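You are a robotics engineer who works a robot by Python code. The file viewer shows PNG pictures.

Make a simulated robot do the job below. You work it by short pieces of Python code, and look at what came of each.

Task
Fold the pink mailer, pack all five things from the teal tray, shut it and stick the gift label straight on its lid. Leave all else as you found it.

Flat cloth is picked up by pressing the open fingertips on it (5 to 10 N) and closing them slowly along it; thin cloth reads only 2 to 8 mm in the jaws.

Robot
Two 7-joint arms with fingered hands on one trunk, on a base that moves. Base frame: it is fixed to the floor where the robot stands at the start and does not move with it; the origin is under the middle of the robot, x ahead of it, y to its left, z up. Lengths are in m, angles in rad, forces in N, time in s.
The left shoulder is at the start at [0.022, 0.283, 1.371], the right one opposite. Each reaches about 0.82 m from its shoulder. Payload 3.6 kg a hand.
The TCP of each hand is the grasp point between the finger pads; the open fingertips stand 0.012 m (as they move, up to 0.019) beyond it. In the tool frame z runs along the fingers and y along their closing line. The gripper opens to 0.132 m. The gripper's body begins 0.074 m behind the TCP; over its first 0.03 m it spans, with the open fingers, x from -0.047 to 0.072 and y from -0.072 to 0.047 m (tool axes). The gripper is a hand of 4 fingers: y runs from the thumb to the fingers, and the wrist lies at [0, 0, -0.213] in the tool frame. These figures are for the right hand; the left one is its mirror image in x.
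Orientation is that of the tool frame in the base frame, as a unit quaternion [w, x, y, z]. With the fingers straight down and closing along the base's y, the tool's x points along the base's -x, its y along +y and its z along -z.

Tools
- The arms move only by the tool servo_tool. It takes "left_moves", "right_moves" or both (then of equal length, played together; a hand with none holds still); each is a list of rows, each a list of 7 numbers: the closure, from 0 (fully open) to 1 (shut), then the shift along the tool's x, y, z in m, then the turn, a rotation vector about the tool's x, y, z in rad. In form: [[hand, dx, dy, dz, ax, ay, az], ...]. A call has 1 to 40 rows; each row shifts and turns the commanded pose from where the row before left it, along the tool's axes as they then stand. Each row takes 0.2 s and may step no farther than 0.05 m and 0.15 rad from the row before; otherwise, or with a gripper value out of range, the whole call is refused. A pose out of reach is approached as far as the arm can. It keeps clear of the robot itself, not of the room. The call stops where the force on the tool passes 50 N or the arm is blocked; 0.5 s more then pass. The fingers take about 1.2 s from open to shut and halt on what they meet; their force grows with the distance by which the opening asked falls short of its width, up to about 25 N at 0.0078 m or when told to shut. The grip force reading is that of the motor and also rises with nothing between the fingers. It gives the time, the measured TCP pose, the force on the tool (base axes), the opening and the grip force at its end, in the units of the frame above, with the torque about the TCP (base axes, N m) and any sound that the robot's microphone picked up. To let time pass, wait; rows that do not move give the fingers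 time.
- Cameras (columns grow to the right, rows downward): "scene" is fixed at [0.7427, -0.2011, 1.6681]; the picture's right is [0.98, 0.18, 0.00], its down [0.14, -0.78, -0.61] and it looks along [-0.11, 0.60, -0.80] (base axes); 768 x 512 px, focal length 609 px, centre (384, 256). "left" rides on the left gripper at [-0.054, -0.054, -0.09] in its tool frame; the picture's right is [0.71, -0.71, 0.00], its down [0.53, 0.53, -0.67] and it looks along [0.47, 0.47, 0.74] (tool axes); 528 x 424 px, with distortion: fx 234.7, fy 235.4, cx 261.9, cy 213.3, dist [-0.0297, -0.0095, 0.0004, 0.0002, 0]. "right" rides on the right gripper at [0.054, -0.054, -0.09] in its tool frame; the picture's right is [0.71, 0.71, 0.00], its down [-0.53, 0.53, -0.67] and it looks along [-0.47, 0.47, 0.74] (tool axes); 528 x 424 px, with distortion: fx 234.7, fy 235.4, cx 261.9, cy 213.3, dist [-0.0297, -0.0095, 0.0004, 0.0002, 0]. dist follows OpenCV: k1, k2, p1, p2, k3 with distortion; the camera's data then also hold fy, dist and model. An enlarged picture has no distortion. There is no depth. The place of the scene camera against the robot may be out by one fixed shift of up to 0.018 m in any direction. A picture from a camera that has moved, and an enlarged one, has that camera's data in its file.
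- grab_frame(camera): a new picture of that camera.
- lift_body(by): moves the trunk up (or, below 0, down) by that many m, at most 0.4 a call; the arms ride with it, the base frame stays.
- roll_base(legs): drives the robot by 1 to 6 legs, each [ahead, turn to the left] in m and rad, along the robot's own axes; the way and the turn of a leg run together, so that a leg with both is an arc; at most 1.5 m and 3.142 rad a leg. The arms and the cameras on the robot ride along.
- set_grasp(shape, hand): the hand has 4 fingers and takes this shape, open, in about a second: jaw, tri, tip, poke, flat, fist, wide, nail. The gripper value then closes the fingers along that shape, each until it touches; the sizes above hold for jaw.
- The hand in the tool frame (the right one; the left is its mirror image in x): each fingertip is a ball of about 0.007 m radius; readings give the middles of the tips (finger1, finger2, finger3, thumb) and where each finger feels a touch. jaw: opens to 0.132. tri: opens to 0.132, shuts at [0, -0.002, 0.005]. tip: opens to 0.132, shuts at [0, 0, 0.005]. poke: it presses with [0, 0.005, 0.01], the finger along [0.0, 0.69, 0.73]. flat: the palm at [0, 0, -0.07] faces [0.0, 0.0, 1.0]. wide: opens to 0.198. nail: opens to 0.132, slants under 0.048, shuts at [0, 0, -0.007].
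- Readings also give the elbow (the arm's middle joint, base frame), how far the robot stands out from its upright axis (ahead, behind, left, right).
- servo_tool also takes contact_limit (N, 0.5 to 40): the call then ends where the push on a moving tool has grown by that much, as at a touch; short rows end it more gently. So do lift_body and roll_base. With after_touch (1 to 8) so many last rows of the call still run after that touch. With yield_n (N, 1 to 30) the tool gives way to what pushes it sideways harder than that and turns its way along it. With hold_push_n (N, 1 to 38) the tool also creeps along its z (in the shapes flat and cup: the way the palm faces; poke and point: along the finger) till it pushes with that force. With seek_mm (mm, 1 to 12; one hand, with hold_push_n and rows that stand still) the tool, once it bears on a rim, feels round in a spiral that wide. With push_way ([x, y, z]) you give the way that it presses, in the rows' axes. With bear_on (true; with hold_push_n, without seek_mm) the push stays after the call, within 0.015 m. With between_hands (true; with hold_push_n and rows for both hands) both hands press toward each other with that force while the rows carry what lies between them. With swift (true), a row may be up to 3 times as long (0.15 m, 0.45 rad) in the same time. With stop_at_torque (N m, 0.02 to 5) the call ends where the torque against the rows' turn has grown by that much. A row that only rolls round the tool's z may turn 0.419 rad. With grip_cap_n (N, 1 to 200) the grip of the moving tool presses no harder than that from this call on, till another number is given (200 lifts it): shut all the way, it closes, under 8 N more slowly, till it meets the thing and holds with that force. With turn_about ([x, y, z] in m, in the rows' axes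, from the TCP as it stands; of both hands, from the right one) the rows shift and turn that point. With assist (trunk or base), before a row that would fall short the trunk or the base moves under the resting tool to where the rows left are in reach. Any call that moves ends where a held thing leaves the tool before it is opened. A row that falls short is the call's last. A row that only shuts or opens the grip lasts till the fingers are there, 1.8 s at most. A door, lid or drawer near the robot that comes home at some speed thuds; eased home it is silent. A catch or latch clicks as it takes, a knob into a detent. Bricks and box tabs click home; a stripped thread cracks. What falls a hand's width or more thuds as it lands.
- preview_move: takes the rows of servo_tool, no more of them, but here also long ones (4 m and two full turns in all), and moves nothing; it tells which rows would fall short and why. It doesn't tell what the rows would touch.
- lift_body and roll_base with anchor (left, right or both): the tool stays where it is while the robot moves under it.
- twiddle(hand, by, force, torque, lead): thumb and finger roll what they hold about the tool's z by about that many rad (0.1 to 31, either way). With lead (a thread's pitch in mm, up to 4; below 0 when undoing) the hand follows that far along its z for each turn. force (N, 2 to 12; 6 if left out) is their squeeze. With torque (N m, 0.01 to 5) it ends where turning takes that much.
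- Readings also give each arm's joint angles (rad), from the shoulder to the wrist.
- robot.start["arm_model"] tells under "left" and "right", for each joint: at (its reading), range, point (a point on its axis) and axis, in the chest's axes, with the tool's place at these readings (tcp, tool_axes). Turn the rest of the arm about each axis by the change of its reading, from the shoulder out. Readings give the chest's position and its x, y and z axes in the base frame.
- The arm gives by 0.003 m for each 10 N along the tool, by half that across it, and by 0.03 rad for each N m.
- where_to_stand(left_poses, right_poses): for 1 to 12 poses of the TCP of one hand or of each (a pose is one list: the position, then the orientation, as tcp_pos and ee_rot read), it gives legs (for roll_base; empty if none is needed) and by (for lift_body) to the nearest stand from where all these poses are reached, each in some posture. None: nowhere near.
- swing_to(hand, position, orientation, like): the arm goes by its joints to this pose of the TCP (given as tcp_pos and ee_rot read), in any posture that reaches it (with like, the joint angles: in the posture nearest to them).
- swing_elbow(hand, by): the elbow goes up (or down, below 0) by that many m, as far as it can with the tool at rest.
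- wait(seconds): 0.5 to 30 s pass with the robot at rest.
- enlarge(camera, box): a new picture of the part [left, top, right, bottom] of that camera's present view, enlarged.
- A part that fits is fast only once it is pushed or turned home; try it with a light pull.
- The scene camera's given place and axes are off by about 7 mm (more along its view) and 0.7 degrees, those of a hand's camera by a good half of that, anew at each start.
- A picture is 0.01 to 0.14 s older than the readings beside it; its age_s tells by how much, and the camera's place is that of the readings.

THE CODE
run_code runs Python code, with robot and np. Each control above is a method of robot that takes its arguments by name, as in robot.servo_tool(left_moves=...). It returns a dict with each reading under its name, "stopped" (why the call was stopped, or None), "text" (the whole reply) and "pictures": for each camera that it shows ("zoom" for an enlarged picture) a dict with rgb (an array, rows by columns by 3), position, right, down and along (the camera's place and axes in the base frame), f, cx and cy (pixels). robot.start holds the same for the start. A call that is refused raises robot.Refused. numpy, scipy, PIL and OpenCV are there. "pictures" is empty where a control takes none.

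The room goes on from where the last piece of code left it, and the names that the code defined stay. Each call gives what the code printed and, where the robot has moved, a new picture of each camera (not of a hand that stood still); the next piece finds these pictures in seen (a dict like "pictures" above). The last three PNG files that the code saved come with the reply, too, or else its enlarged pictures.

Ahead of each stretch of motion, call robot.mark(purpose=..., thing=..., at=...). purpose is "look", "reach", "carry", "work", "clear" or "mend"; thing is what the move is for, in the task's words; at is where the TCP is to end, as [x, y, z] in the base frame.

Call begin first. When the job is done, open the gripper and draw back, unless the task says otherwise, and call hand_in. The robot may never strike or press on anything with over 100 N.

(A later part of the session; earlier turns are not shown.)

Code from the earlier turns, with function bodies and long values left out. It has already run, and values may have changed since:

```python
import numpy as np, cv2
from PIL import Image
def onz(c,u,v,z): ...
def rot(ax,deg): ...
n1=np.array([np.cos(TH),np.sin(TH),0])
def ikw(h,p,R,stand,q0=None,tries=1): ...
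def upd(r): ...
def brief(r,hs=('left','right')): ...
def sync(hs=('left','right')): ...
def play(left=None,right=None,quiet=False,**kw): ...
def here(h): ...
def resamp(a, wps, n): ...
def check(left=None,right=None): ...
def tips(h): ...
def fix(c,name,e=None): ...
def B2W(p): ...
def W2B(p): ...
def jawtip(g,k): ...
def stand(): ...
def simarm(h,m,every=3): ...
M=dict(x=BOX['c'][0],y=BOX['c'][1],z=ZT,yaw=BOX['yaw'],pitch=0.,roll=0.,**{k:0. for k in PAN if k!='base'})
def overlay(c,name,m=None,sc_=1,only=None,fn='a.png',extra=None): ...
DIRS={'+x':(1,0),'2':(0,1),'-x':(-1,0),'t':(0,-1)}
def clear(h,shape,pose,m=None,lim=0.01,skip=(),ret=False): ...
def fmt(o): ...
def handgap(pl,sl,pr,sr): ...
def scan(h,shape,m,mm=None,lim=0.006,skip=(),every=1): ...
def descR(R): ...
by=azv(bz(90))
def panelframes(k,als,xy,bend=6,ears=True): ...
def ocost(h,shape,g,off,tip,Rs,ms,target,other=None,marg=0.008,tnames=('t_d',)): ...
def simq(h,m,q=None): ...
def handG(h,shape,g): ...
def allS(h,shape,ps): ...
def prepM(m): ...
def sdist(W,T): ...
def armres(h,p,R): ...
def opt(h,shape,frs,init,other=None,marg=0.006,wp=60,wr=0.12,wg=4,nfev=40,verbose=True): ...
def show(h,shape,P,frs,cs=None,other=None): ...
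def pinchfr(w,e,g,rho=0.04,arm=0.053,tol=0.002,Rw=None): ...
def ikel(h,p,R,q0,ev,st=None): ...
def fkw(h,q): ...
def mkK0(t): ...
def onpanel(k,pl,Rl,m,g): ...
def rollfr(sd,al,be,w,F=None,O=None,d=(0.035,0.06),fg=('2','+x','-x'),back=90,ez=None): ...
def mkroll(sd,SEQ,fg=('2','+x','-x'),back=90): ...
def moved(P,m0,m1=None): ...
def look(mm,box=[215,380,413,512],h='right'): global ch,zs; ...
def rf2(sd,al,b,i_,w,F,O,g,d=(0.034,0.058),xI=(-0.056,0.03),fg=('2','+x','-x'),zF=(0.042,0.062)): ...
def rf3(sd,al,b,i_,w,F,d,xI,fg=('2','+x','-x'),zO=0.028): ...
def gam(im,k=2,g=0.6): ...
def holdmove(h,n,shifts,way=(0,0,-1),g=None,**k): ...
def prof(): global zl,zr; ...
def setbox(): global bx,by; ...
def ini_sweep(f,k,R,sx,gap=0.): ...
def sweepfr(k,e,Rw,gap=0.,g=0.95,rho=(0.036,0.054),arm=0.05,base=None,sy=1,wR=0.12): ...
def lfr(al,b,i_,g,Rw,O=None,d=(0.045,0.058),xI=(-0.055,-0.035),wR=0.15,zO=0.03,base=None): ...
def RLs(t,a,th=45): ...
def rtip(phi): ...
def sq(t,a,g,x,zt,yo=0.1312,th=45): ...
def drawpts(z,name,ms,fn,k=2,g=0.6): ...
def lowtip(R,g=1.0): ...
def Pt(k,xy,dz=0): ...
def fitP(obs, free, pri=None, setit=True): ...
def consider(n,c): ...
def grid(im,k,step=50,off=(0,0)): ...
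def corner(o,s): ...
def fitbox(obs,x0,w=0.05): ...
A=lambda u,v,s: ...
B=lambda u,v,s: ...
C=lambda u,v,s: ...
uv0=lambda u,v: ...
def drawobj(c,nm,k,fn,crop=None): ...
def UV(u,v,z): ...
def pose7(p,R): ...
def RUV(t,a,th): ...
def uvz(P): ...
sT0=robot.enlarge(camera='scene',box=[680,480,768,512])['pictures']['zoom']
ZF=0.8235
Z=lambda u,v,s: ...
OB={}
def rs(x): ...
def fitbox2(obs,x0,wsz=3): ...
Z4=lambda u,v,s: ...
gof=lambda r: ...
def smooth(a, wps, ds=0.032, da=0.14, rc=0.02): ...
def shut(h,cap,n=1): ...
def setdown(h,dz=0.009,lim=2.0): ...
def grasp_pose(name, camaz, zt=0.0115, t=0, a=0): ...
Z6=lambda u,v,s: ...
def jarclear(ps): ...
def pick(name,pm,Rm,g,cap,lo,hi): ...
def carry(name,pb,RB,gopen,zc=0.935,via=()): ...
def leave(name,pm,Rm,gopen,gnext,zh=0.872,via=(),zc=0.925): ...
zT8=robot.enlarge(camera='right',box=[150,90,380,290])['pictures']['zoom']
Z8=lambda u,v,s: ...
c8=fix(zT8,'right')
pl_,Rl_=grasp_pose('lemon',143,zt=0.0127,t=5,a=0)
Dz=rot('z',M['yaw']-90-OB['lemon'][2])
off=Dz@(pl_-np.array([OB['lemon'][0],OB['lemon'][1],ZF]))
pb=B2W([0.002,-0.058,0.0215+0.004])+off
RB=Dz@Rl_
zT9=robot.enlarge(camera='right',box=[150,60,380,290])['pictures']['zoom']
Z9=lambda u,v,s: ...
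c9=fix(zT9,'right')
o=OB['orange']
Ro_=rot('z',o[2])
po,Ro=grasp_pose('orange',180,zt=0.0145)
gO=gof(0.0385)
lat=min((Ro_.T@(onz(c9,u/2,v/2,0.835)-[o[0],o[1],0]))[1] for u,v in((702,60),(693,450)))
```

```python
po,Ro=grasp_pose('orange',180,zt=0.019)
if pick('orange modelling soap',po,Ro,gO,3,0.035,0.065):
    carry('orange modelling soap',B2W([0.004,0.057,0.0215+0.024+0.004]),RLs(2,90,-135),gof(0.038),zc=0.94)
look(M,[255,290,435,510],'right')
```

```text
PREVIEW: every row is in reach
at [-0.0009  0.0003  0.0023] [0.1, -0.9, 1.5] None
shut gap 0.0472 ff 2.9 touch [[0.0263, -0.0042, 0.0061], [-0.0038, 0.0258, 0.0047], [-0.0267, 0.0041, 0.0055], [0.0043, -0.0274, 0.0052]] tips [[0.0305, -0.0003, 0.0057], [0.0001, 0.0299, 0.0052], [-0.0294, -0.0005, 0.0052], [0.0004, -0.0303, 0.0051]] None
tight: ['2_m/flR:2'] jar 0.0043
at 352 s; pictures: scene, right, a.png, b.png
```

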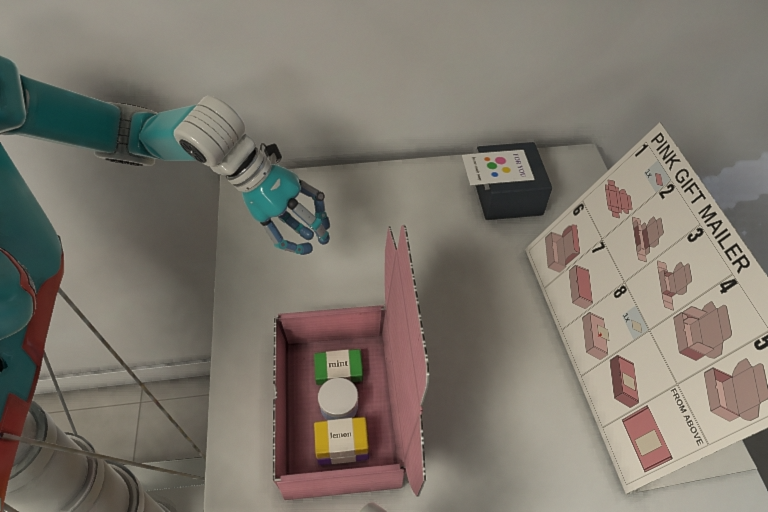

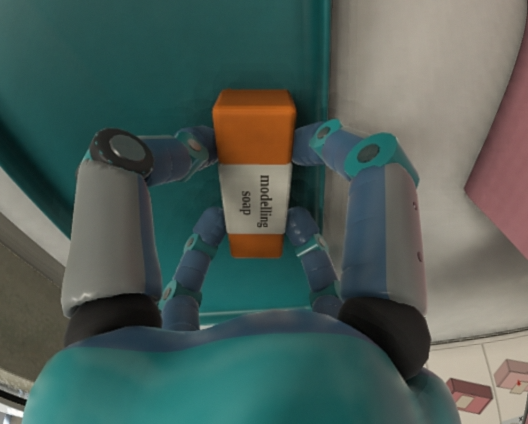

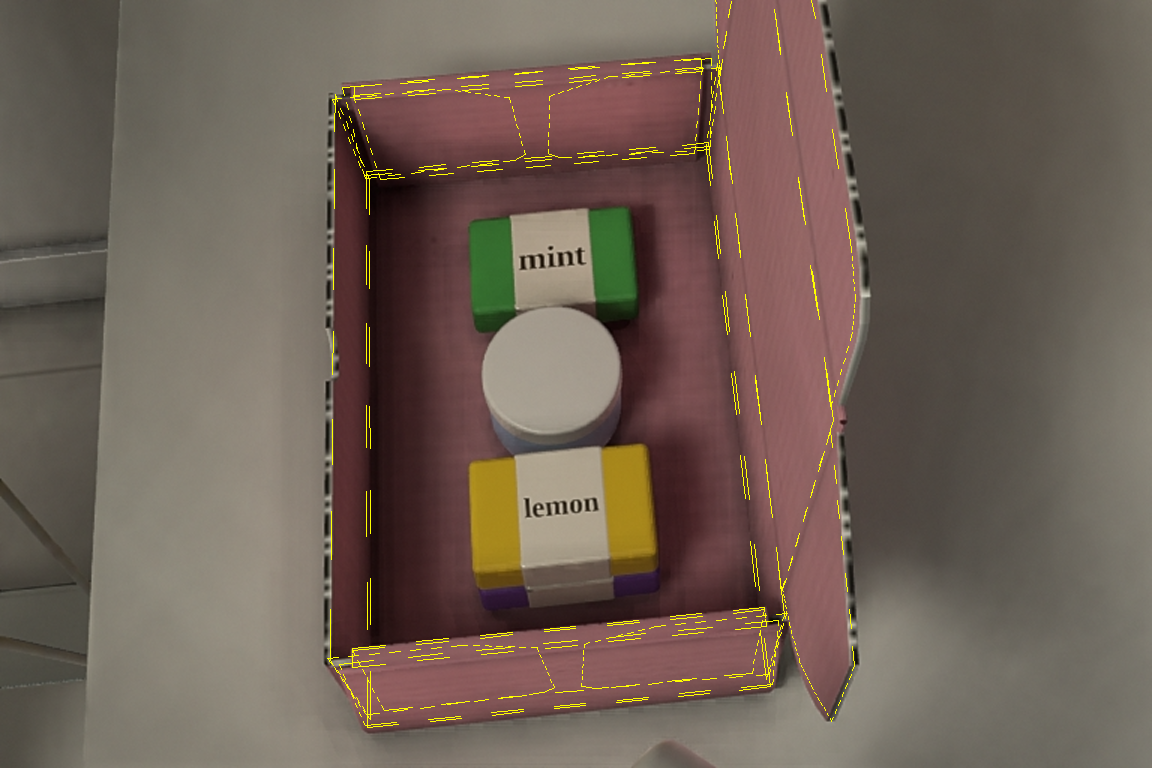

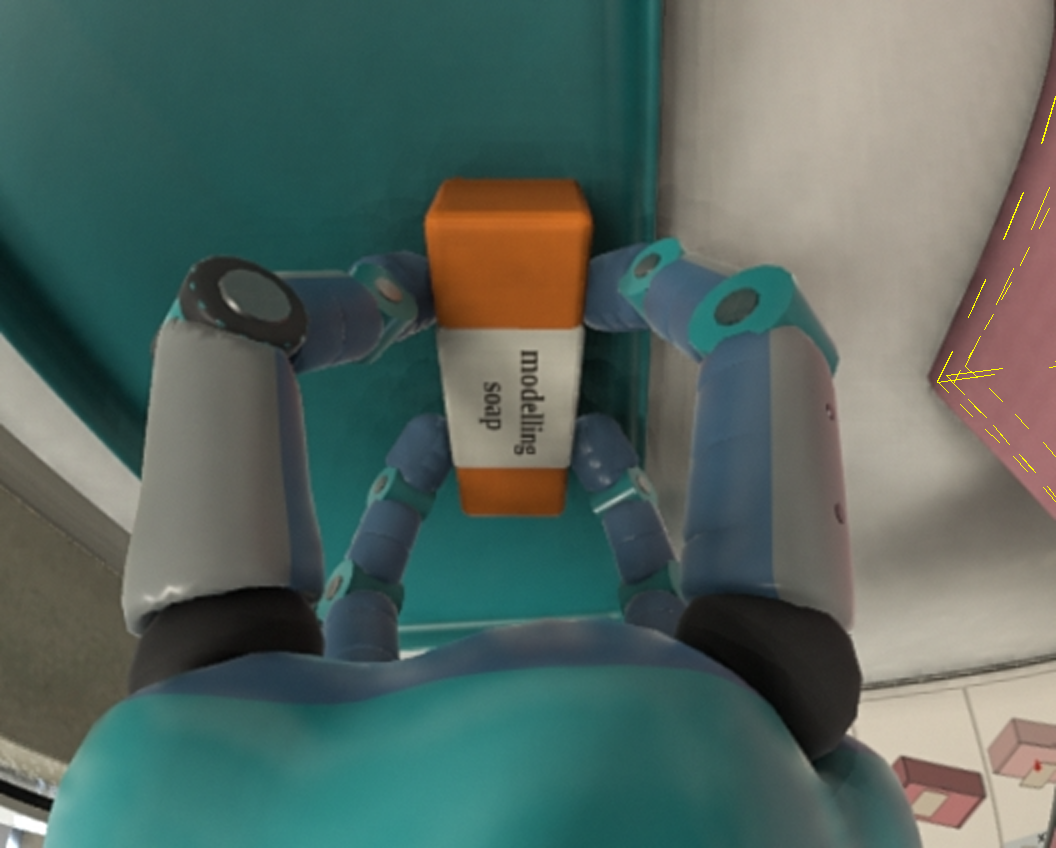

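```python
RP2=RUV(10,0,-134.2);gP=gof(0.05)
tn=(RP2@jawtip(gP,'t')+RP2@jawtip(gP,'+x'))/2;print(uvz(RP2@jawtip(gP,'t')),uvz(RP2@jawtip(gP,'+x')),uvz(RP2@jawtip(gP,'2')))
pT0=UV(0.424,-0.328,0.8295)-tn;print(uvz(pT0))
if carry('orange modelling soap',B2W([0.004,0.057,0.0215+0.026+0.004]),RLs(2,90,-135),gof(0.038),zc=0.94,via=[(UV(0.632,-0.21,0.94),RUV(0,0,-140),1.0)]):
    r=setdown('right',0.011,1.8);del OB['orange']
    if r['stopped']:
        leave('teal tray (near rim, to push it back)',pT0,RP2,gof(0.038),gP,zh=0.862,zc=0.925)
cT10=robot.grab_frame(camera='right')['pictures']['right'];Image.fromarray(gam(cT10['rgb'],2,0.8)).save('b.png')
zs=robot.enlarge(camera='scene',box=[255,290,435,510])['pictures']['zoom'];overlay(zs,'scene',M,sc_=1.5,fn='a.png')
```

```text
[-0.0335 -0.0358 -0.011 ] [-0.0344  0.0349 -0.0111] [0.0352 0.0358 0.0011]
[ 0.4579 -0.3275  0.8406]
tight: [] jar 0.0053
PREVIEW: every row is in reach
t 355.9 stopped: None
left p [0.5461, 0.3531, 0.9535] F [0.4, -0.2, 0.3] T [-0.02, 0.01, 0.02] gap 0.0268 ff 0.1 q [0.325, 0.625, -0.34, 2.257, 0.567, -1.595, -1.604] elbow [0.1986 0.4808 0.9836] v=0.403
right p [0.6112, 0.2038, 0.8729] F [0.1, 0.2, -1.8] T [-0.03, 0.01, 0.01] gap 0.0472 ff 3.0 q [1.339, 0.031, -1.316, 0.969, 1.314, -1.382, 0.407] elbow [ 0.5558 -0.0802  1.1432] v=-0.237
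  > right_touch: [[0.0261, -0.0034, 0.0052], [-0.0044, 0.0262, 0.0052], [-0.0262, 0.0043, 0.005], [0.0039, -0.0268, 0.0041]]
  > right joints allow a turn about the tool's z of: [2.618, -3.316]
setdown stopped in row 4 (right hand): the force [0.0064 0.0581 0.0486] [0.3, -1.1, 0.3]
tight: []
PREVIEW: right hand would fall short: row 15 (row 15: joint 4, 6 at its end (1 is at the shoulder); short by 0.022 m and 0.017 rad; another posture of the arm reaches the last pose; with assist the robot looks for a place from which the rows are in reach)
at 357 s; pictures: scene, right, b.png, a.png
```

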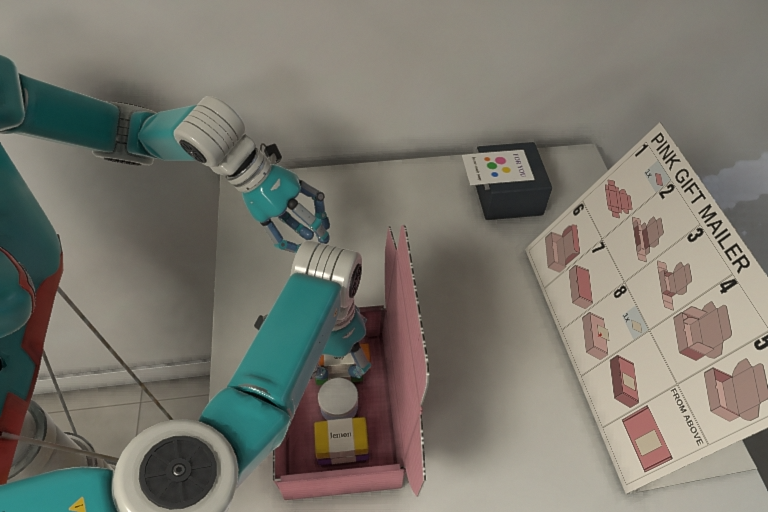

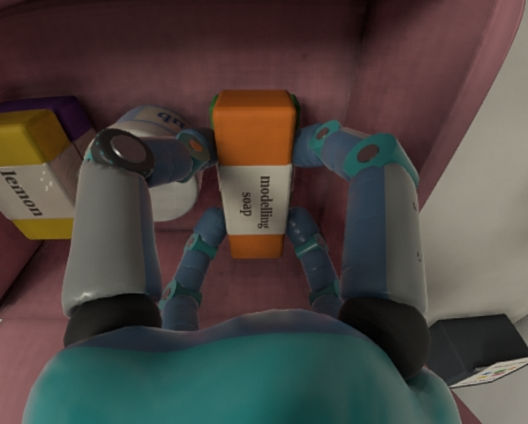

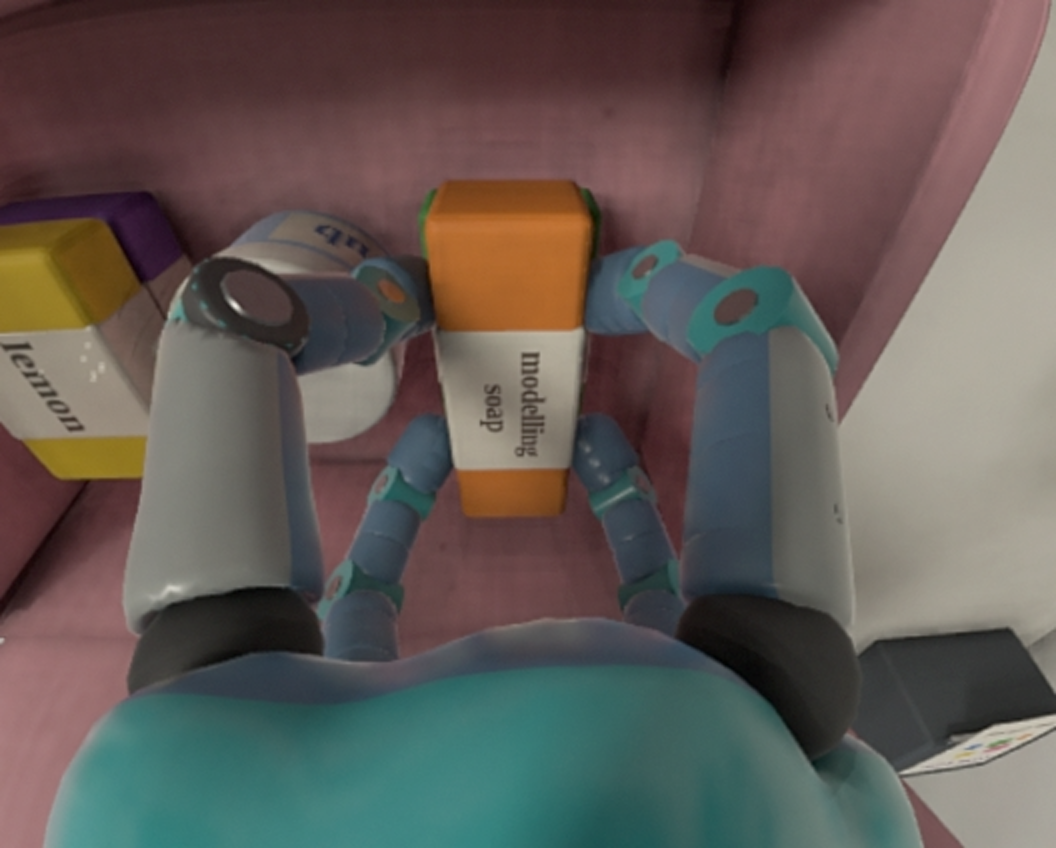

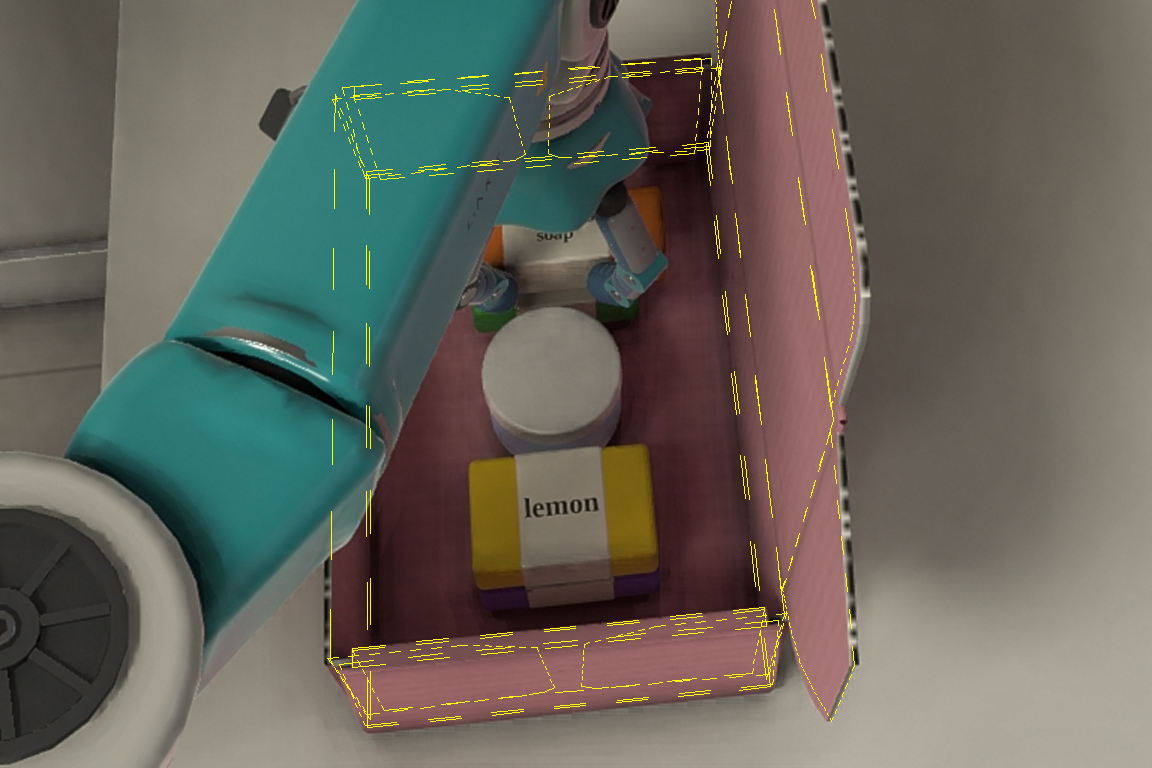

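```python
def pushpose(u,t,z=0.8295):
    R=RUV(t,0,-134.2);tn=(R@jawtip(gP,'t')+R@jawtip(gP,'+x'))/2;return (UV(u,-0.328,z)-tn,R,gP)
p0,R0=here('right')[:2];go=gof(0.038);A0=pushpose(0.426,4,0.852)
mR=[(p0,R0,go)]*2+smooth((p0,R0,go),[(np.r_[p0[:2],0.925],R0,go),(UV(0.56,-0.23,0.925),RUV(2,0,-135),gP),(A0[0]+[0,0,0.015]+n1*0.004,A0[1],gP),A0],0.036,rc=0.025)
scan('right','jaw',mR,M,0.006,skip=[(f+'_d',k) for f in DIRS for k in('base','table')])
robot.mark(purpose='reach',thing='teal tray (near rim, to push it back)',at=[float(x) for x in A0[0]])
if check(right=mR): play(right=mR)
cT10=robot.grab_frame(camera='right')['pictures']['right'];Image.fromarray(gam(cT10['rgb'],2,0.8)).save('b.png')
zs=robot.enlarge(camera='scene',box=[255,290,435,510])['pictures']['zoom'];overlay(zs,'scene',M,sc_=1.5,fn='a.png')
print([uvz(t) for t in tips('right')])
```

```text
PREVIEW: every row is in reach
t 362.3 stopped: None
left p [0.5457, 0.3531, 0.9531] F [-0.1, -0.1, 0.0] T [0.02, 0.03, 0.0] gap 0.0268 ff 0.1 q [0.323, 0.625, -0.34, 2.255, 0.565, -1.593, -1.604] elbow [0.1986 0.4808 0.9836] v=0.403
right p [0.5363, -0.1812, 0.8595] F [0.6, 0.5, 0.2] T [-0.01, 0.0, -0.02] gap 0.0852 ff 0.2 q [0.84, 1.246, -1.375, 2.384, 0.969, -1.278, 0.604] elbow [ 0.5251 -0.4618  1.1669] v=-0.593
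  > right joints allow a turn about the tool's z of: [2.967, -4.189]
[array([ 0.4275, -0.2932,  0.8514]), array([ 0.4958, -0.2929,  0.8569]), array([ 0.4977, -0.3621,  0.8567]), array([ 0.428 , -0.3627,  0.8519])]
at 362 s; pictures: scene, right, b.png, a.png
```

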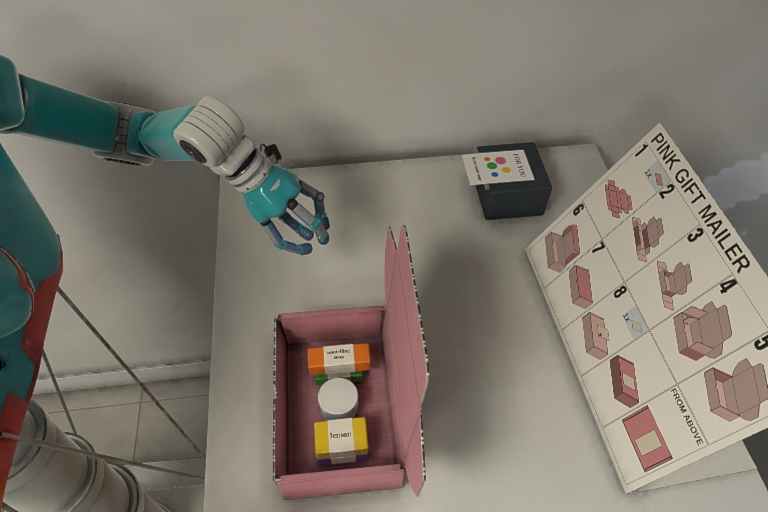

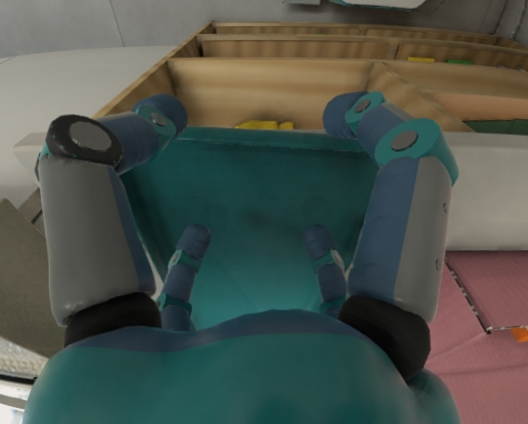

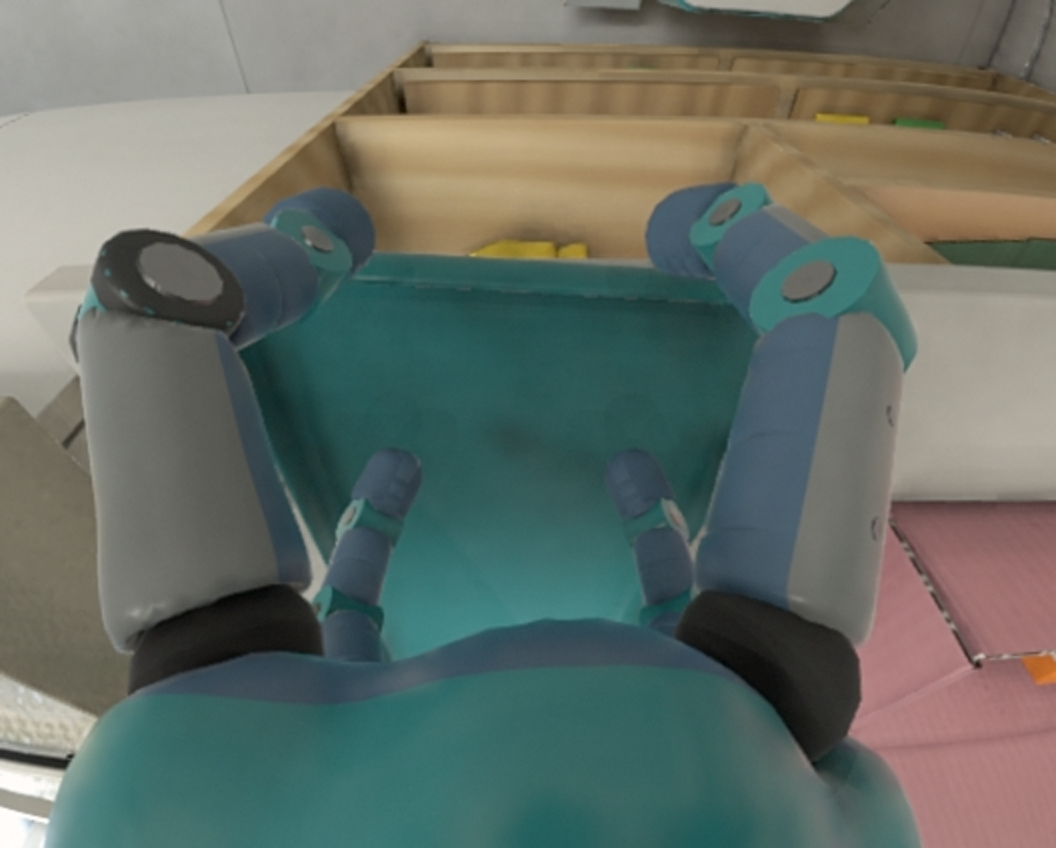

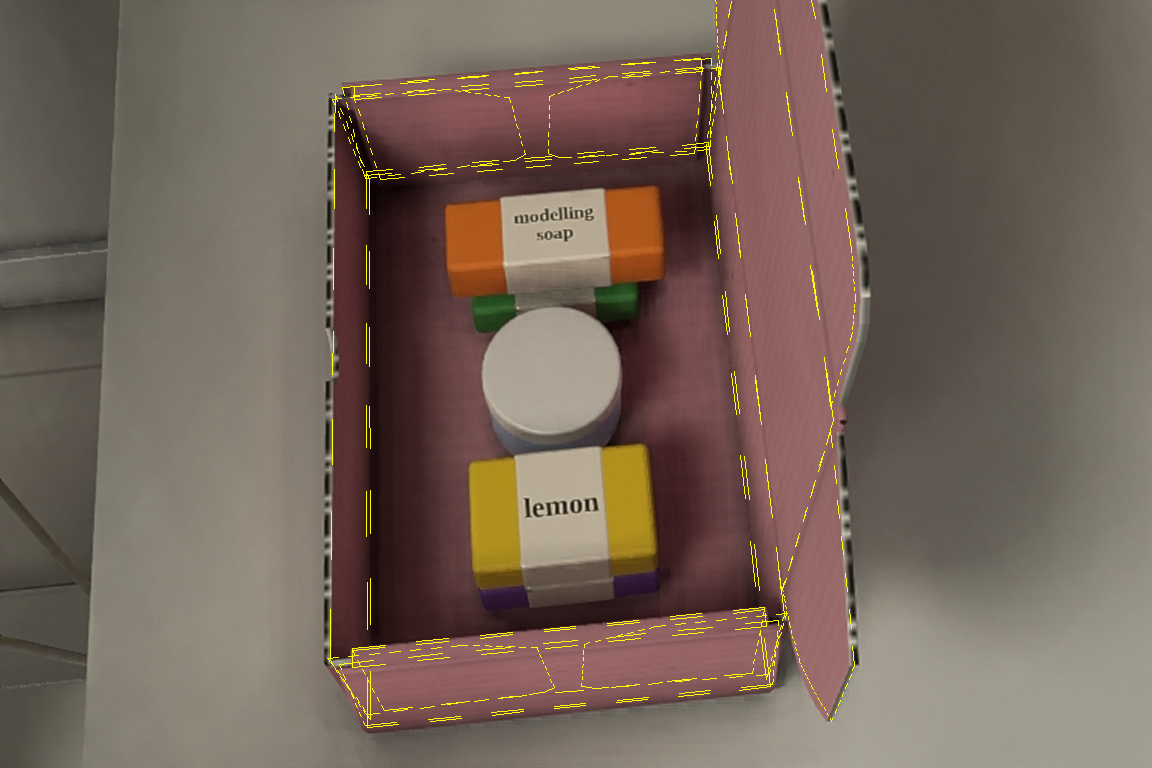

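```python
c10=fix(cT10,'right');e=[uvz(onz(c10,u/2,v/2,0.835)) for u,v in((380,276),(690,296))];print(e)
n=18;us=[0.430+(0.7465-0.430)*(0.5*(0.5-0.5*np.cos(np.pi*(i+1)/n))+0.5*(i+1)/n) for i in range(n)]
mR=[pushpose(0.425,4,0.84),pushpose(0.426,4,0.8305),pushpose(0.43,4,0.830)]+[pushpose(u,4+8*(u-0.43)/0.3165,0.830) for u in us]
robot.mark(purpose='work',thing='teal tray (push it back to its place)',at=[float(x) for x in mR[-1][0]])
if min(x[0] for x in e)>0.435 and check(right=mR): play(right=mR)
print([uvz(t) for t in tips('right')])
cT11=robot.grab_frame(camera='right')['pictures']['right'];Image.fromarray(gam(cT11['rgb'],2,0.8)).save('b.png')
sT1=robot.enlarge(camera='scene',box=[680,480,768,512])['pictures']['zoom'];Image.fromarray(np.hstack([gam(sT0['rgb'],1,0.7),gam(sT1['rgb'],1,0.7)])).save('a.png')
```

```text
[array([ 0.4426, -0.3635,  0.835 ]), array([ 0.447 , -0.2839,  0.835 ])]
PREVIEW: every row is in reach
t 367.0 stopped: None
left p [0.5458, 0.3531, 0.9531] F [-0.2, -1.2, 0.4] T [0.04, 0.02, -0.01] gap 0.0268 ff 0.0 q [0.326, 0.625, -0.339, 2.258, 0.567, -1.597, -1.602] elbow [0.1969 0.4804 0.9863] v=0.404
right p [0.8411, -0.0907, 0.841] F [-1.2, -0.1, -0.7] T [0.01, 0.02, 0.02] gap 0.0866 ff 0.0 q [1.127, 0.705, -1.295, 1.07, 1.297, -1.103, -0.176] elbow [ 0.6022 -0.2962  1.1399] v=-0.457
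  > right_touch: [[0.0457, 0.0038, 0.0067], -, -, -]
  > right joints allow a turn about the tool's z of: [3.316, -2.793]
[array([ 0.7449, -0.2939,  0.8286]), array([ 0.8137, -0.2938,  0.8432]), array([ 0.8157, -0.363 ,  0.8432]), array([ 0.7469, -0.3641,  0.829 ])]
at 367 s; pictures: scene, right, b.png, a.png
```

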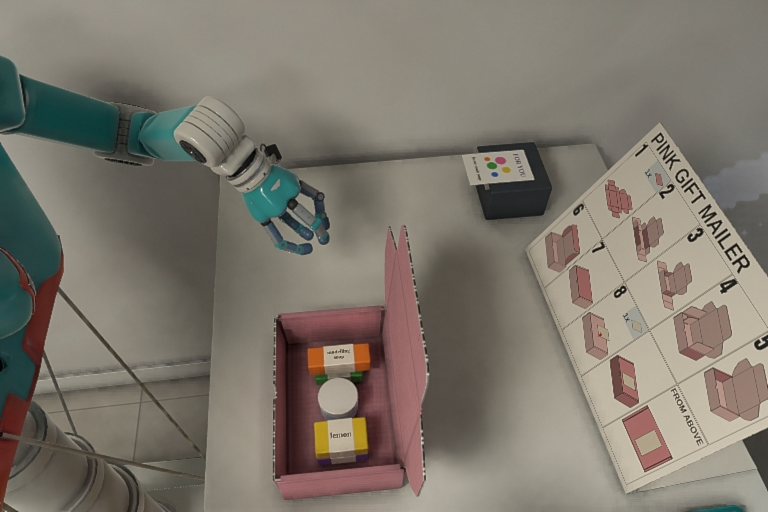

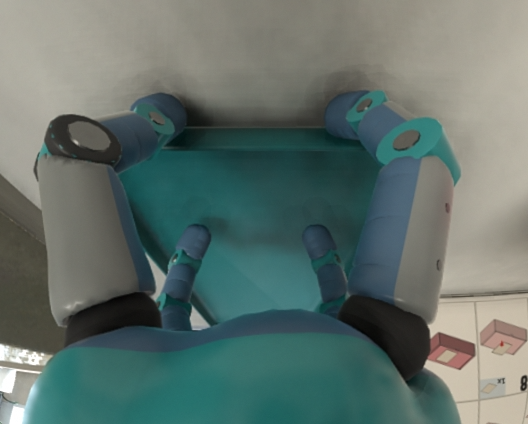

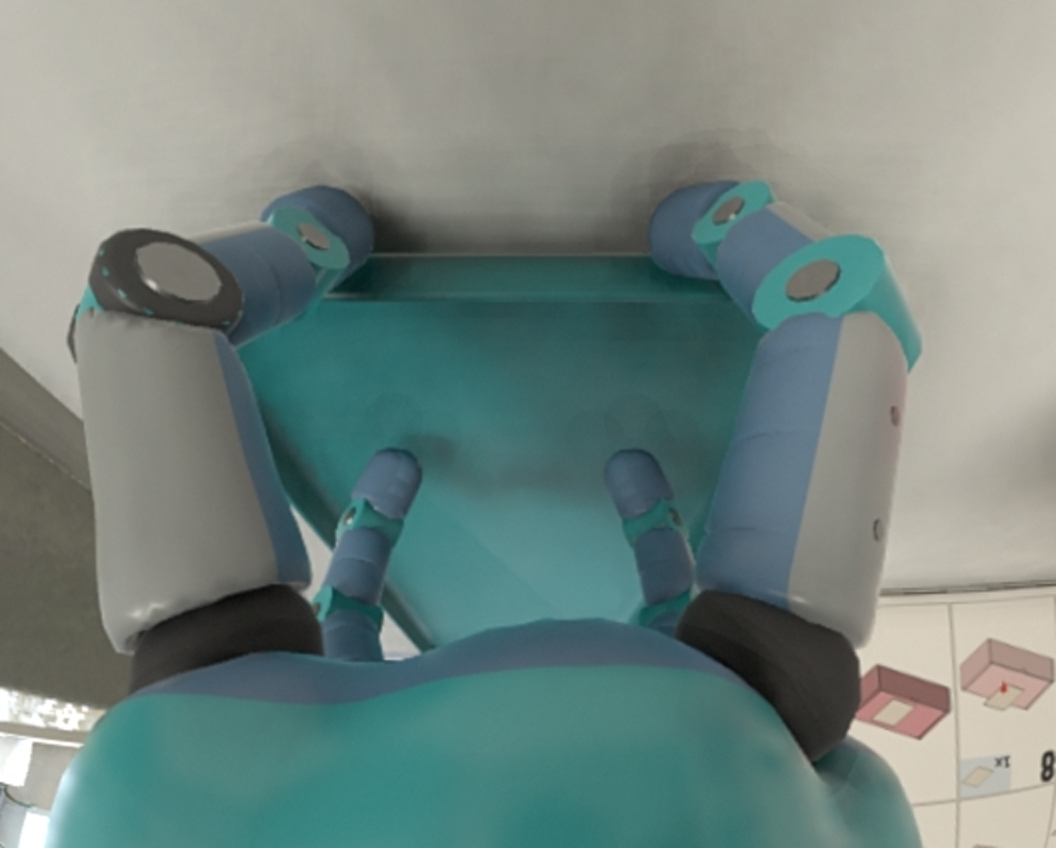

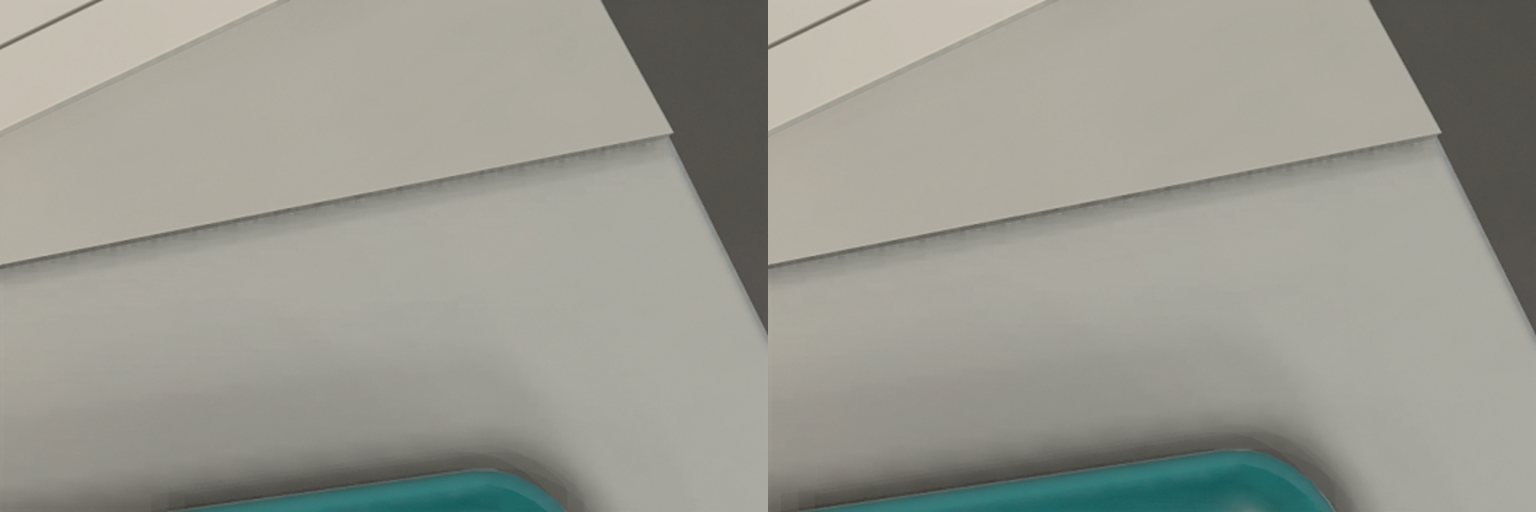

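```python
def lidM(th,ph,tau=0,base=None,phR=None):
    m=dict(base or M);m.update(lid=th+90-m['back'],flL=ph,flR=ph if phR is None else phR,tuck=tau);return m
def flapgrip(h,s,d,psi,oop=0):
    sy=1 if h=='left' else -1
    z=-np.array([np.sin(np.radians(psi)),sy*np.cos(np.radians(psi)),0.]);nrm=np.array([0,0,1.])
    z=z*np.cos(np.radians(oop))+nrm*np.sin(np.radians(oop));c=-(nrm-z*(nrm@z));c/=np.linalg.norm(c)      # camera on the outer side
    e=np.cross(z,c);ct=np.array([-sy,-1,0.])/2**.5;et=np.cross([0,0,1.],ct)
    R=np.c_[c,e,z]@np.c_[ct,et,[0,0,1.]].T
    return np.array([0.1487+s,sy*(0.109+d),-0.0012])-z*0.005,R
def fpose(h,gr,m,g): return onpanel('flL' if h=='left' else 'flR',gr[0],gr[1],m,g)
gPin=gof(0.0085);gRel=gof(0.021)
def minclear(h,ps,m,skipk):
    o=clear(h,'jaw',ps,m,0.03,skip=[(f+'_'+j,skipk) for f in DIRS for j in 'dm']);k=min(o,key=o.get) if o else None
    return (o[k] if k else 0.03),k
rows=[]
for s_ in(0.098,0.106,0.114):
  for d_ in(0.04,0.047,0.052):
    for psi in(55,62,69,76):
      gr=flapgrip('left',s_,d_,psi);o=[]
      for th in(45,48,51):
        m=lidM(th,96);o.append(minclear('left',fpose('left',gr,m,gRel),m,'flL'))
      rows.append((s_,d_,psi,[(round(float(a)*1000),k) for a,k in o]))
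rows.sort(key=lambda r:-r[3][1][0])
for r in rows[:12]: print(r)
print(lidM(0,0)['lid'],M['lid'],M['back'])
```

```text
(0.114, 0.04, 62, [(14, ('+x_d', 'lid')), (14, ('+x_d', 'lid')), (8, ('-x_m', 'oL'))])
(0.114, 0.047, 69, [(18, ('+x_m', 'tuck')), (13, ('-x_d', 'oL')), (6, ('-x_m', 'oL'))])
(0.114, 0.047, 76, [(12, ('+x_m', 'tuck')), (12, ('+x_m', 'tuck')), (9, ('-x_d', 'oL'))])
(0.114, 0.052, 76, [(17, ('+x_m', 'tuck')), (12, ('-x_d', 'oL')), (5, ('-x_d', 'oL'))])
(0.106, 0.04, 69, [(11, ('+x_m', 'tuck')), (11, ('+x_m', 'tuck')), (7, ('-x_d', 'oL'))])
(0.106, 0.047, 76, [(12, ('+x_m', 'tuck')), (11, ('-x_d', 'oL')), (4, ('-x_d', 'oL'))])
(0.114, 0.04, 69, [(11, ('+x_m', 'tuck')), (11, ('+x_m', 'tuck')), (11, ('+x_m', 'tuck'))])
(0.106, 0.04, 62, [(14, ('+x_d', 'lid')), (10, ('-x_m', 'oL')), (4, ('-x_m', 'oL'))])
(0.114, 0.04, 55, [(16, ('+x_d', 'lid')), (10, ('-x_m', 'oL')), (4, ('-x_m', 'oL'))])
(0.114, 0.047, 62, [(17, ('-x_m', 'oL')), (10, ('-x_m', 'oL')), (3, ('-x_m', 'oL'))])
(0.114, 0.052, 69, [(17, ('-x_d', 'oL')), (10, ('-x_d', 'oL')), (2, ('-x_d', 'oL'))])
(0.098, 0.04, 69, [(11, ('+x_m', 'lid')), (8, ('-x_d', 'oL')), (2, ('-x_d', 'oL'))])
3.5 -0.660555376646201 86.5
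at 367 s; pictures: none, as the robot has not moved
```

```python
th0=M['lid']-90+M['back'];print('theta now',th0)
GR={h:flapgrip(h,0.113,0.041,65) for h in('left','right')}
SEQ=[(th0,0),(th0+1,25),(th0+3,50),(3,75),(10,97),(22,99),(35,98),(45,96),(52,95)]
def stand_dz(dz): s=stand();return (s[0],s[1],s[2],s[3]+dz)
for dz in(0.1,0.17):
    print('lift',dz)
    for h in('left','right'):
        P=[fpose(h,GR[h],lidM(*a),gPin) for a in SEQ]
        p,R,g=P[0]
        if h=='left': q,e,el=ikel(h,p,R,np.array([0.9,0.1,-0.1,1.0,0,-1.7,0.]),0.30,stand_dz(dz))
        else: q,e,el=ikw(h,p,R,stand_dz(dz),np.array([1.3,0.5,-1.2,1.1,1.3,-1.4,-2.5]))
        for a,(p,R,g) in zip(SEQ,P):
            q,e,el=ikw(h,p,R,stand_dz(dz),q);wr=p-0.213*R[:,2]
            if a in SEQ[::2]: print(h,np.round(a),descR(R),np.round(q,2),'e%.4f'%e,'elbow',uvz(el),'wrist',uvz(wr))
print(handgap(fpose('left',GR['left'],lidM(22,99),gRel),'jaw',fpose('right',GR['right'],lidM(22,99),gRel),'jaw'))
```

```text
theta now -4.160555376646201
lift 0.1
left [-4.  0.] (25, -99, -125) [ 0.99 -0.23  0.8   1.12 -0.21 -1.98  2.21] e0.0001 elbow [0.4659 0.1384 1.1567] wrist [0.7445 0.203  1.2021]
left [-1. 50.] (24, -42, -133) [ 0.61 -0.37  0.44  1.69 -0.15 -1.87  2.97] e0.0300 elbow [0.3806 0.1135 1.0847] wrist [0.6258 0.1566 1.2049]
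left [10 97] (35, 5, -133) [-0.18 -0.37  0.11  1.87  0.5  -0.78  2.97] e0.1967 elbow [0.1839 0.1244 1.026 ] wrist [0.5364 0.0557 1.1753]
left [35 98] (60, 4, -130) [-0.46 -0.37 -0.21  1.8   0.66 -0.15  2.97] e0.0967 elbow [0.1131 0.1114 1.044 ] wrist [0.4343 0.0544 1.0712]
left [52 95] (77, 2, -131) [-0.45 -0.37 -0.34  1.74  1.69  0.17  1.89] e0.0001 elbow [0.1161 0.1087 1.0443] wrist [0.3941 0.0617 0.9791]
right [-4.  0.] (25, 99, 125) [ 1.05  0.78 -1.06  1.36  1.52 -1.22 -2.97] e0.0755 elbow [ 0.4766 -0.4825  1.2376] wrist [ 0.7396 -0.2813  1.2021]
right [-1. 50.] (24, 42, 133) [ 1.01  0.76 -1.12  1.74  1.05 -1.15 -1.88] e0.0000 elbow [ 0.4729 -0.4799  1.2241] wrist [ 0.6219 -0.2325  1.2049]
right [10 97] (35, -5, 133) [ 0.93  0.49 -1.17  1.87  0.43 -1.63 -0.82] e0.0000 elbow [ 0.4738 -0.4127  1.1658] wrist [ 0.5345 -0.1299  1.1753]
right [35 98] (60, -4, 130) [ 0.78  0.45 -1.49  1.93 -0.24 -1.67 -0.52] e0.0000 elbow [ 0.439  -0.4118  1.1199] wrist [ 0.4325 -0.1265  1.0712]
right [52 95] (77, -2, 131) [ 0.71  0.38 -1.7   1.73 -0.65 -1.68 -0.35] e0.0000 elbow [ 0.4156 -0.3984  1.0924] wrist [ 0.3922 -0.1331  0.9791]
lift 0.17
left [-4.  0.] (25, -99, -125) [ 0.87  0.4  -0.58  0.95  1.2  -1.46  2.75] e0.0000 elbow [0.4726 0.3    1.2245] wrist [0.7445 0.203  1.2021]
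left [-1. 50.] (24, -42, -133) [ 0.5  -0.37  0.42  1.58 -0.11 -1.65  2.97] e0.0227 elbow [0.356  0.1185 1.1371] wrist [0.6258 0.1566 1.2049]
left [10 97] (35, 5, -133) [-0.15 -0.37  0.13  1.64  0.55 -0.6   2.97] e0.1715 elbow [0.1919 0.1252 1.0953] wrist [0.5364 0.0557 1.1753]
left [35 98] (60, 4, -130) [-0.36 -0.37 -0.16  1.58  0.69 -0.04  2.97] e0.0714 elbow [0.137  0.1151 1.1062] wrist [0.4343 0.0544 1.0712]
left [52 95] (77, 2, -131) [-0.27 -0.14 -0.46  1.46  1.28  0.43  2.6 ] e0.0000 elbow [0.1504 0.1763 1.0852] wrist [0.3941 0.0617 0.9791]
right [-4.  0.] (25, 99, 125) [ 0.97  0.71 -1.1   1.31  1.4  -1.1  -2.97] e0.0941 elbow [ 0.4708 -0.4718  1.2786] wrist [ 0.7396 -0.2813  1.2021]
right [-1. 50.] (24, 42, 133) [ 0.89  0.67 -1.13  1.62  0.94 -1.06 -1.94] e0.0000 elbow [ 0.4586 -0.467   1.2508] wrist [ 0.6219 -0.2325  1.2049]
right [10 97] (35, -5, 133) [ 0.74  0.4  -1.13  1.73  0.23 -1.51 -0.92] e0.0000 elbow [ 0.4352 -0.4016  1.1821] wrist [ 0.5345 -0.1299  1.1753]
right [35 98] (60, -4, 130) [ 0.56  0.38 -1.4   1.71 -0.45 -1.46 -0.58] e0.0000 elbow [ 0.3839 -0.4035  1.1396] wrist [ 0.4325 -0.1265  1.0712]
right [52 95] (77, -2, 131) [ 0.48  0.3  -1.56  1.43 -0.87 -1.45 -0.32] e0.0001 elbow [ 0.3564 -0.3843  1.1184] wrist [ 0.3922 -0.1331  0.9791]
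(np.float64(0.064), 'wrist', 'wrist')
at 367 s; pictures: none, as the robot has not moved
```

```python
def flapgrip(h,s,d,psi):
    sy=1 if h=='left' else -1
    z=-np.array([np.sin(np.radians(psi)),sy*np.cos(np.radians(psi)),0.]);c=np.array([-np.cos(np.radians(psi)),sy*np.sin(np.radians(psi)),0.])
    e=np.cross(z,c);ct=np.array([-sy,-1,0.])/2**.5;et=np.cross([0,0,1.],ct)
    R=np.c_[c,e,z]@np.c_[ct,et,[0,0,1.]].T
    return np.array([0.1487+s,sy*(0.109+d),-0.0012])-z*0.005,R
GR={h:flapgrip(h,0.113,0.041,65) for h in('left','right')}
for dz in(0.1,0.17):
    print('lift',dz)
    for h in('left','right'):
        P=[fpose(h,GR[h],lidM(*a),gPin) for a in SEQ]
        p,R,g=P[0]
        if h=='left': q,e,el=ikel(h,p,R,np.array([0.9,0.1,-0.1,1.0,0,-1.7,-2.2]),0.30,stand_dz(dz))
        else: q,e,el=ikw(h,p,R,stand_dz(dz),np.array([1.3,0.5,-1.2,1.1,1.3,-1.4,-1.5]))
        for a,(p,R,g) in zip(SEQ,P):
            q,e,el=ikw(h,p,R,stand_dz(dz),q);wr=p-0.213*R[:,2]
            if a in SEQ[::2]: print(h,np.round(a),descR(R),np.round(q,2),'e%.4f'%e,'elbow',uvz(el),fmt(clear(h,'jaw',(p,R,gRel),lidM(*a),0.012,skip=[(f+'_'+j,k) for f in DIRS for j in 'dm' for k in('flL','flR')])))
```

```text
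lift 0.1
left [-4.  0.] (25, -99, -35) [ 0.87  0.39 -0.39  1.11  1.09 -1.68 -1.87] e0.0000 elbow [0.4752 0.3    1.1584] 
left [-1. 50.] (24, -42, -43) [ 0.58  0.35 -0.39  1.73  0.64 -1.65 -0.81] e0.0000 elbow [0.4091 0.309  1.0881] 
left [10 97] (35, 5, -43) [ 0.42  0.11 -0.57  1.9  -0.1  -1.72  0.  ] e0.0000 elbow [0.3576 0.2411 1.0431] 
left [35 98] (60, 4, -40) [ 0.13  0.23 -0.84  1.96 -0.62 -1.28  0.32] e0.0000 elbow [0.2648 0.2822 1.0148] 
left [52 95] (77, 2, -41) [ 0.02  0.27 -0.95  1.77 -1.14 -1.01  0.73] e0.0001 elbow [0.2273 0.2961 1.0123] t_m/oL:7 t_m/bL:7 t_d/oL:7 t_d/bL:7 -x_m/front:9 -x_p/front:10 t_d/iL:10 t_m/iL:11 t_m/feL:11 t_d/feL:11 t_p/oL:11 t_m/front:11
right [-4.  0.] (25, 99, 35) [ 1.08  0.61 -1.01  1.14  1.61 -1.31 -1.73] e0.0000 elbow [ 0.496  -0.4355  1.2271] 
right [-1. 50.] (24, 42, 43) [ 0.99  0.75 -1.09  1.74  1.04 -1.17 -0.32] e0.0000 elbow [ 0.471  -0.4791  1.2184] 
right [10 97] (35, -5, 43) [ 0.91  0.48 -1.15  1.87  0.41 -1.64  0.73] e0.0000 elbow [ 0.4705 -0.4118  1.1603] 
right [35 98] (60, -4, 40) [ 0.76  0.45 -1.47  1.93 -0.26 -1.66  1.03] e0.0000 elbow [ 0.4344 -0.4126  1.1153] 
right [52 95] (77, -2, 41) [ 0.68  0.39 -1.68  1.73 -0.67 -1.67  1.2 ] e0.0000 elbow [ 0.4107 -0.4003  1.0889] t_m/oR:7 t_m/bR:7 t_d/oR:7 t_d/bR:7 +x_m/front:9 +x_p/front:10 t_d/iR:10 t_m/iR:11 t_m/feR:11 t_d/feR:11 t_p/oR:11 t_m/front:11
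lift 0.17
left [-4.  0.] (25, -99, -35) [ 0.87  0.4  -0.58  0.95  1.2  -1.46 -1.96] e0.0000 elbow [0.4726 0.3    1.2245] 
left [-1. 50.] (24, -42, -43) [ 0.56  0.44 -0.58  1.61  0.69 -1.38 -0.76] e0.0001 elbow [0.4004 0.3328 1.1599] 
left [10 97] (35, 5, -43) [ 0.37  0.17 -0.67  1.75 -0.09 -1.51  0.12] e0.0000 elbow [0.3432 0.2603 1.1072] 
left [35 98] (60, 4, -40) [ 0.11  0.23 -0.89  1.74 -0.71 -1.11  0.51] e0.0000 elbow [0.257  0.2829 1.0835] 
left [52 95] (77, 2, -41) [ 0.04  0.22 -0.97  1.48 -1.31 -0.95  1.01] e0.0002 elbow [0.2329 0.2801 1.08  ] t_m/oL:7 t_m/bL:7 t_d/oL:7 t_d/bL:7 -x_m/front:9 -x_p/front:10 t_d/iL:10 t_m/iL:11 t_m/feL:11 t_d/feL:11 t_p/oL:11 t_m/front:11
right [-4.  0.] (25, 99, 35) [ 1.02  0.52 -1.04  0.97  1.59 -1.22 -1.86] e0.0001 elbow [ 0.4906 -0.414   1.2666] 
right [-1. 50.] (24, 42, 43) [ 0.89  0.67 -1.13  1.62  0.94 -1.06 -0.37] e0.0000 elbow [ 0.4586 -0.467   1.2508] 
right [10 97] (35, -5, 43) [ 0.74  0.4  -1.13  1.73  0.23 -1.51  0.65] e0.0000 elbow [ 0.4353 -0.4017  1.1822] 
right [35 98] (60, -4, 40) [ 0.56  0.38 -1.4   1.71 -0.45 -1.46  1.  ] e0.0000 elbow [ 0.3839 -0.4035  1.1397] 
right [52 95] (77, -2, 41) [ 0.48  0.3  -1.56  1.43 -0.87 -1.45  1.25] e0.0001 elbow [ 0.3565 -0.3843  1.1184] t_m/oR:7 t_m/bR:7 t_d/oR:7 t_d/bR:7 +x_m/front:9 +x_p/front:10 t_d/iR:10 t_m/iR:11 t_m/feR:11 t_d/feR:11 t_p/oR:11 t_m/front:11
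at 367 s; pictures: none, as the robot has not moved
```

```python
robot.mark(purpose='reach',thing="pink mailer (the lid's two side flaps)",at=[float(x) for x in fpose('right',GR['right'],M,0)[0]])
r=upd(robot.lift_body(by=0.11));sync();brief(r)
gA=gof(0.03);P0={h:fpose(h,GR[h],M,gA) for h in GR}
back=lambda ps,d,g=None:(ps[0]-ps[1][:,2]*d,ps[1],ps[2] if g is None else g)
mL=smooth(here('left'),[back(P0['left'],0.07),back(P0['left'],0.035)],0.03,0.13)
mR=smooth(here('right'),[(back(P0['right'],0.07)[0]-by*0.02,P0['right'][1],gA),back(P0['right'],0.035)],0.03,0.14)
n=max(len(mL),len(mR));mL=resamp(here('left'),mL,n);mR=resamp(here('right'),mR,n)
scan('left','jaw',mL,M,0.012);print('R');scan('right','jaw',mR,M,0.012);simarm('left',mL,3);simarm('right',mR,4);check(left=mL,right=mR)
```

```text
t 369.1 stopped: the arm was blocked (no touch is felt); the commanded pose is now the measured one
left p [0.5482, 0.3415, 0.9749] F [-0.4, -0.8, 0.1] T [0.0, 0.03, 0.0] gap 0.0268 ff 0.0 q [0.363, 0.7, -0.419, 2.255, 0.609, -1.529, -1.513] elbow [0.2022 0.4968 1.0206] v=0.418
right p [0.841, -0.0903, 0.8646] F [-0.4, 0.2, -0.2] T [0.01, 0.01, -0.05] gap 0.086 ff 0.0 q [1.059, 0.681, -1.147, 1.07, 1.189, -1.176, -0.202] elbow [ 0.594  -0.2926  1.1473] v=-0.451
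  > the left forearm leant on something, up to 64 N
  > hardest press of base, trunk or arm so far: 63 N
  > stops so far: 1
  > stopped: the arm was blocked (no touch is felt); the commanded pose is now the measured one
  > the left hand was carried 0.011 m aside
R
0 [ 0.41  0.69 -0.4   2.2   0.68 -1.56 -1.52] e0.0000 elbow u0.351 v0.413 z1.028
3 [ 0.57  0.66 -0.36  2.02  0.9  -1.66 -1.55] e0.0000 elbow u0.397 v0.397 z1.050
6 [ 0.72  0.62 -0.33  1.8   1.06 -1.75 -1.59] e0.0000 elbow u0.435 v0.377 z1.076
9 [ 0.88  0.57 -0.32  1.54  1.18 -1.83 -1.65] e0.0000 elbow u0.469 v0.354 z1.106
12 [ 1.02  0.5  -0.34  1.22  1.24 -1.87 -1.73] e0.0000 elbow u0.496 v0.322 z1.134
13 [ 1.01  0.49 -0.35  1.2   1.23 -1.85 -1.74] e0.0002 elbow u0.495 v0.317 z1.130
0 [ 1.06  0.71 -1.14  1.13  1.22 -1.18 -0.29] e0.0000 elbow u0.483 v-0.465 z1.151
4 [ 1.09  0.82 -1.07  1.3   1.41 -1.22 -0.75] e0.0000 elbow u0.477 v-0.491 z1.177
8 [ 1.15  0.84 -0.99  1.31  1.61 -1.34 -1.25] e0.0000 elbow u0.481 v-0.492 z1.200
12 [ 1.24  0.77 -0.94  1.22  1.75 -1.5  -1.68] e0.0000 elbow u0.498 v-0.467 z1.217
13 [ 1.23  0.72 -0.96  1.22  1.73 -1.47 -1.67] e0.0000 elbow u0.503 v-0.454 z1.206
PREVIEW: every row is in reach
at 369 s; hardest press of base, trunk or arm so far: 63 N; pictures: scene, right, left
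```

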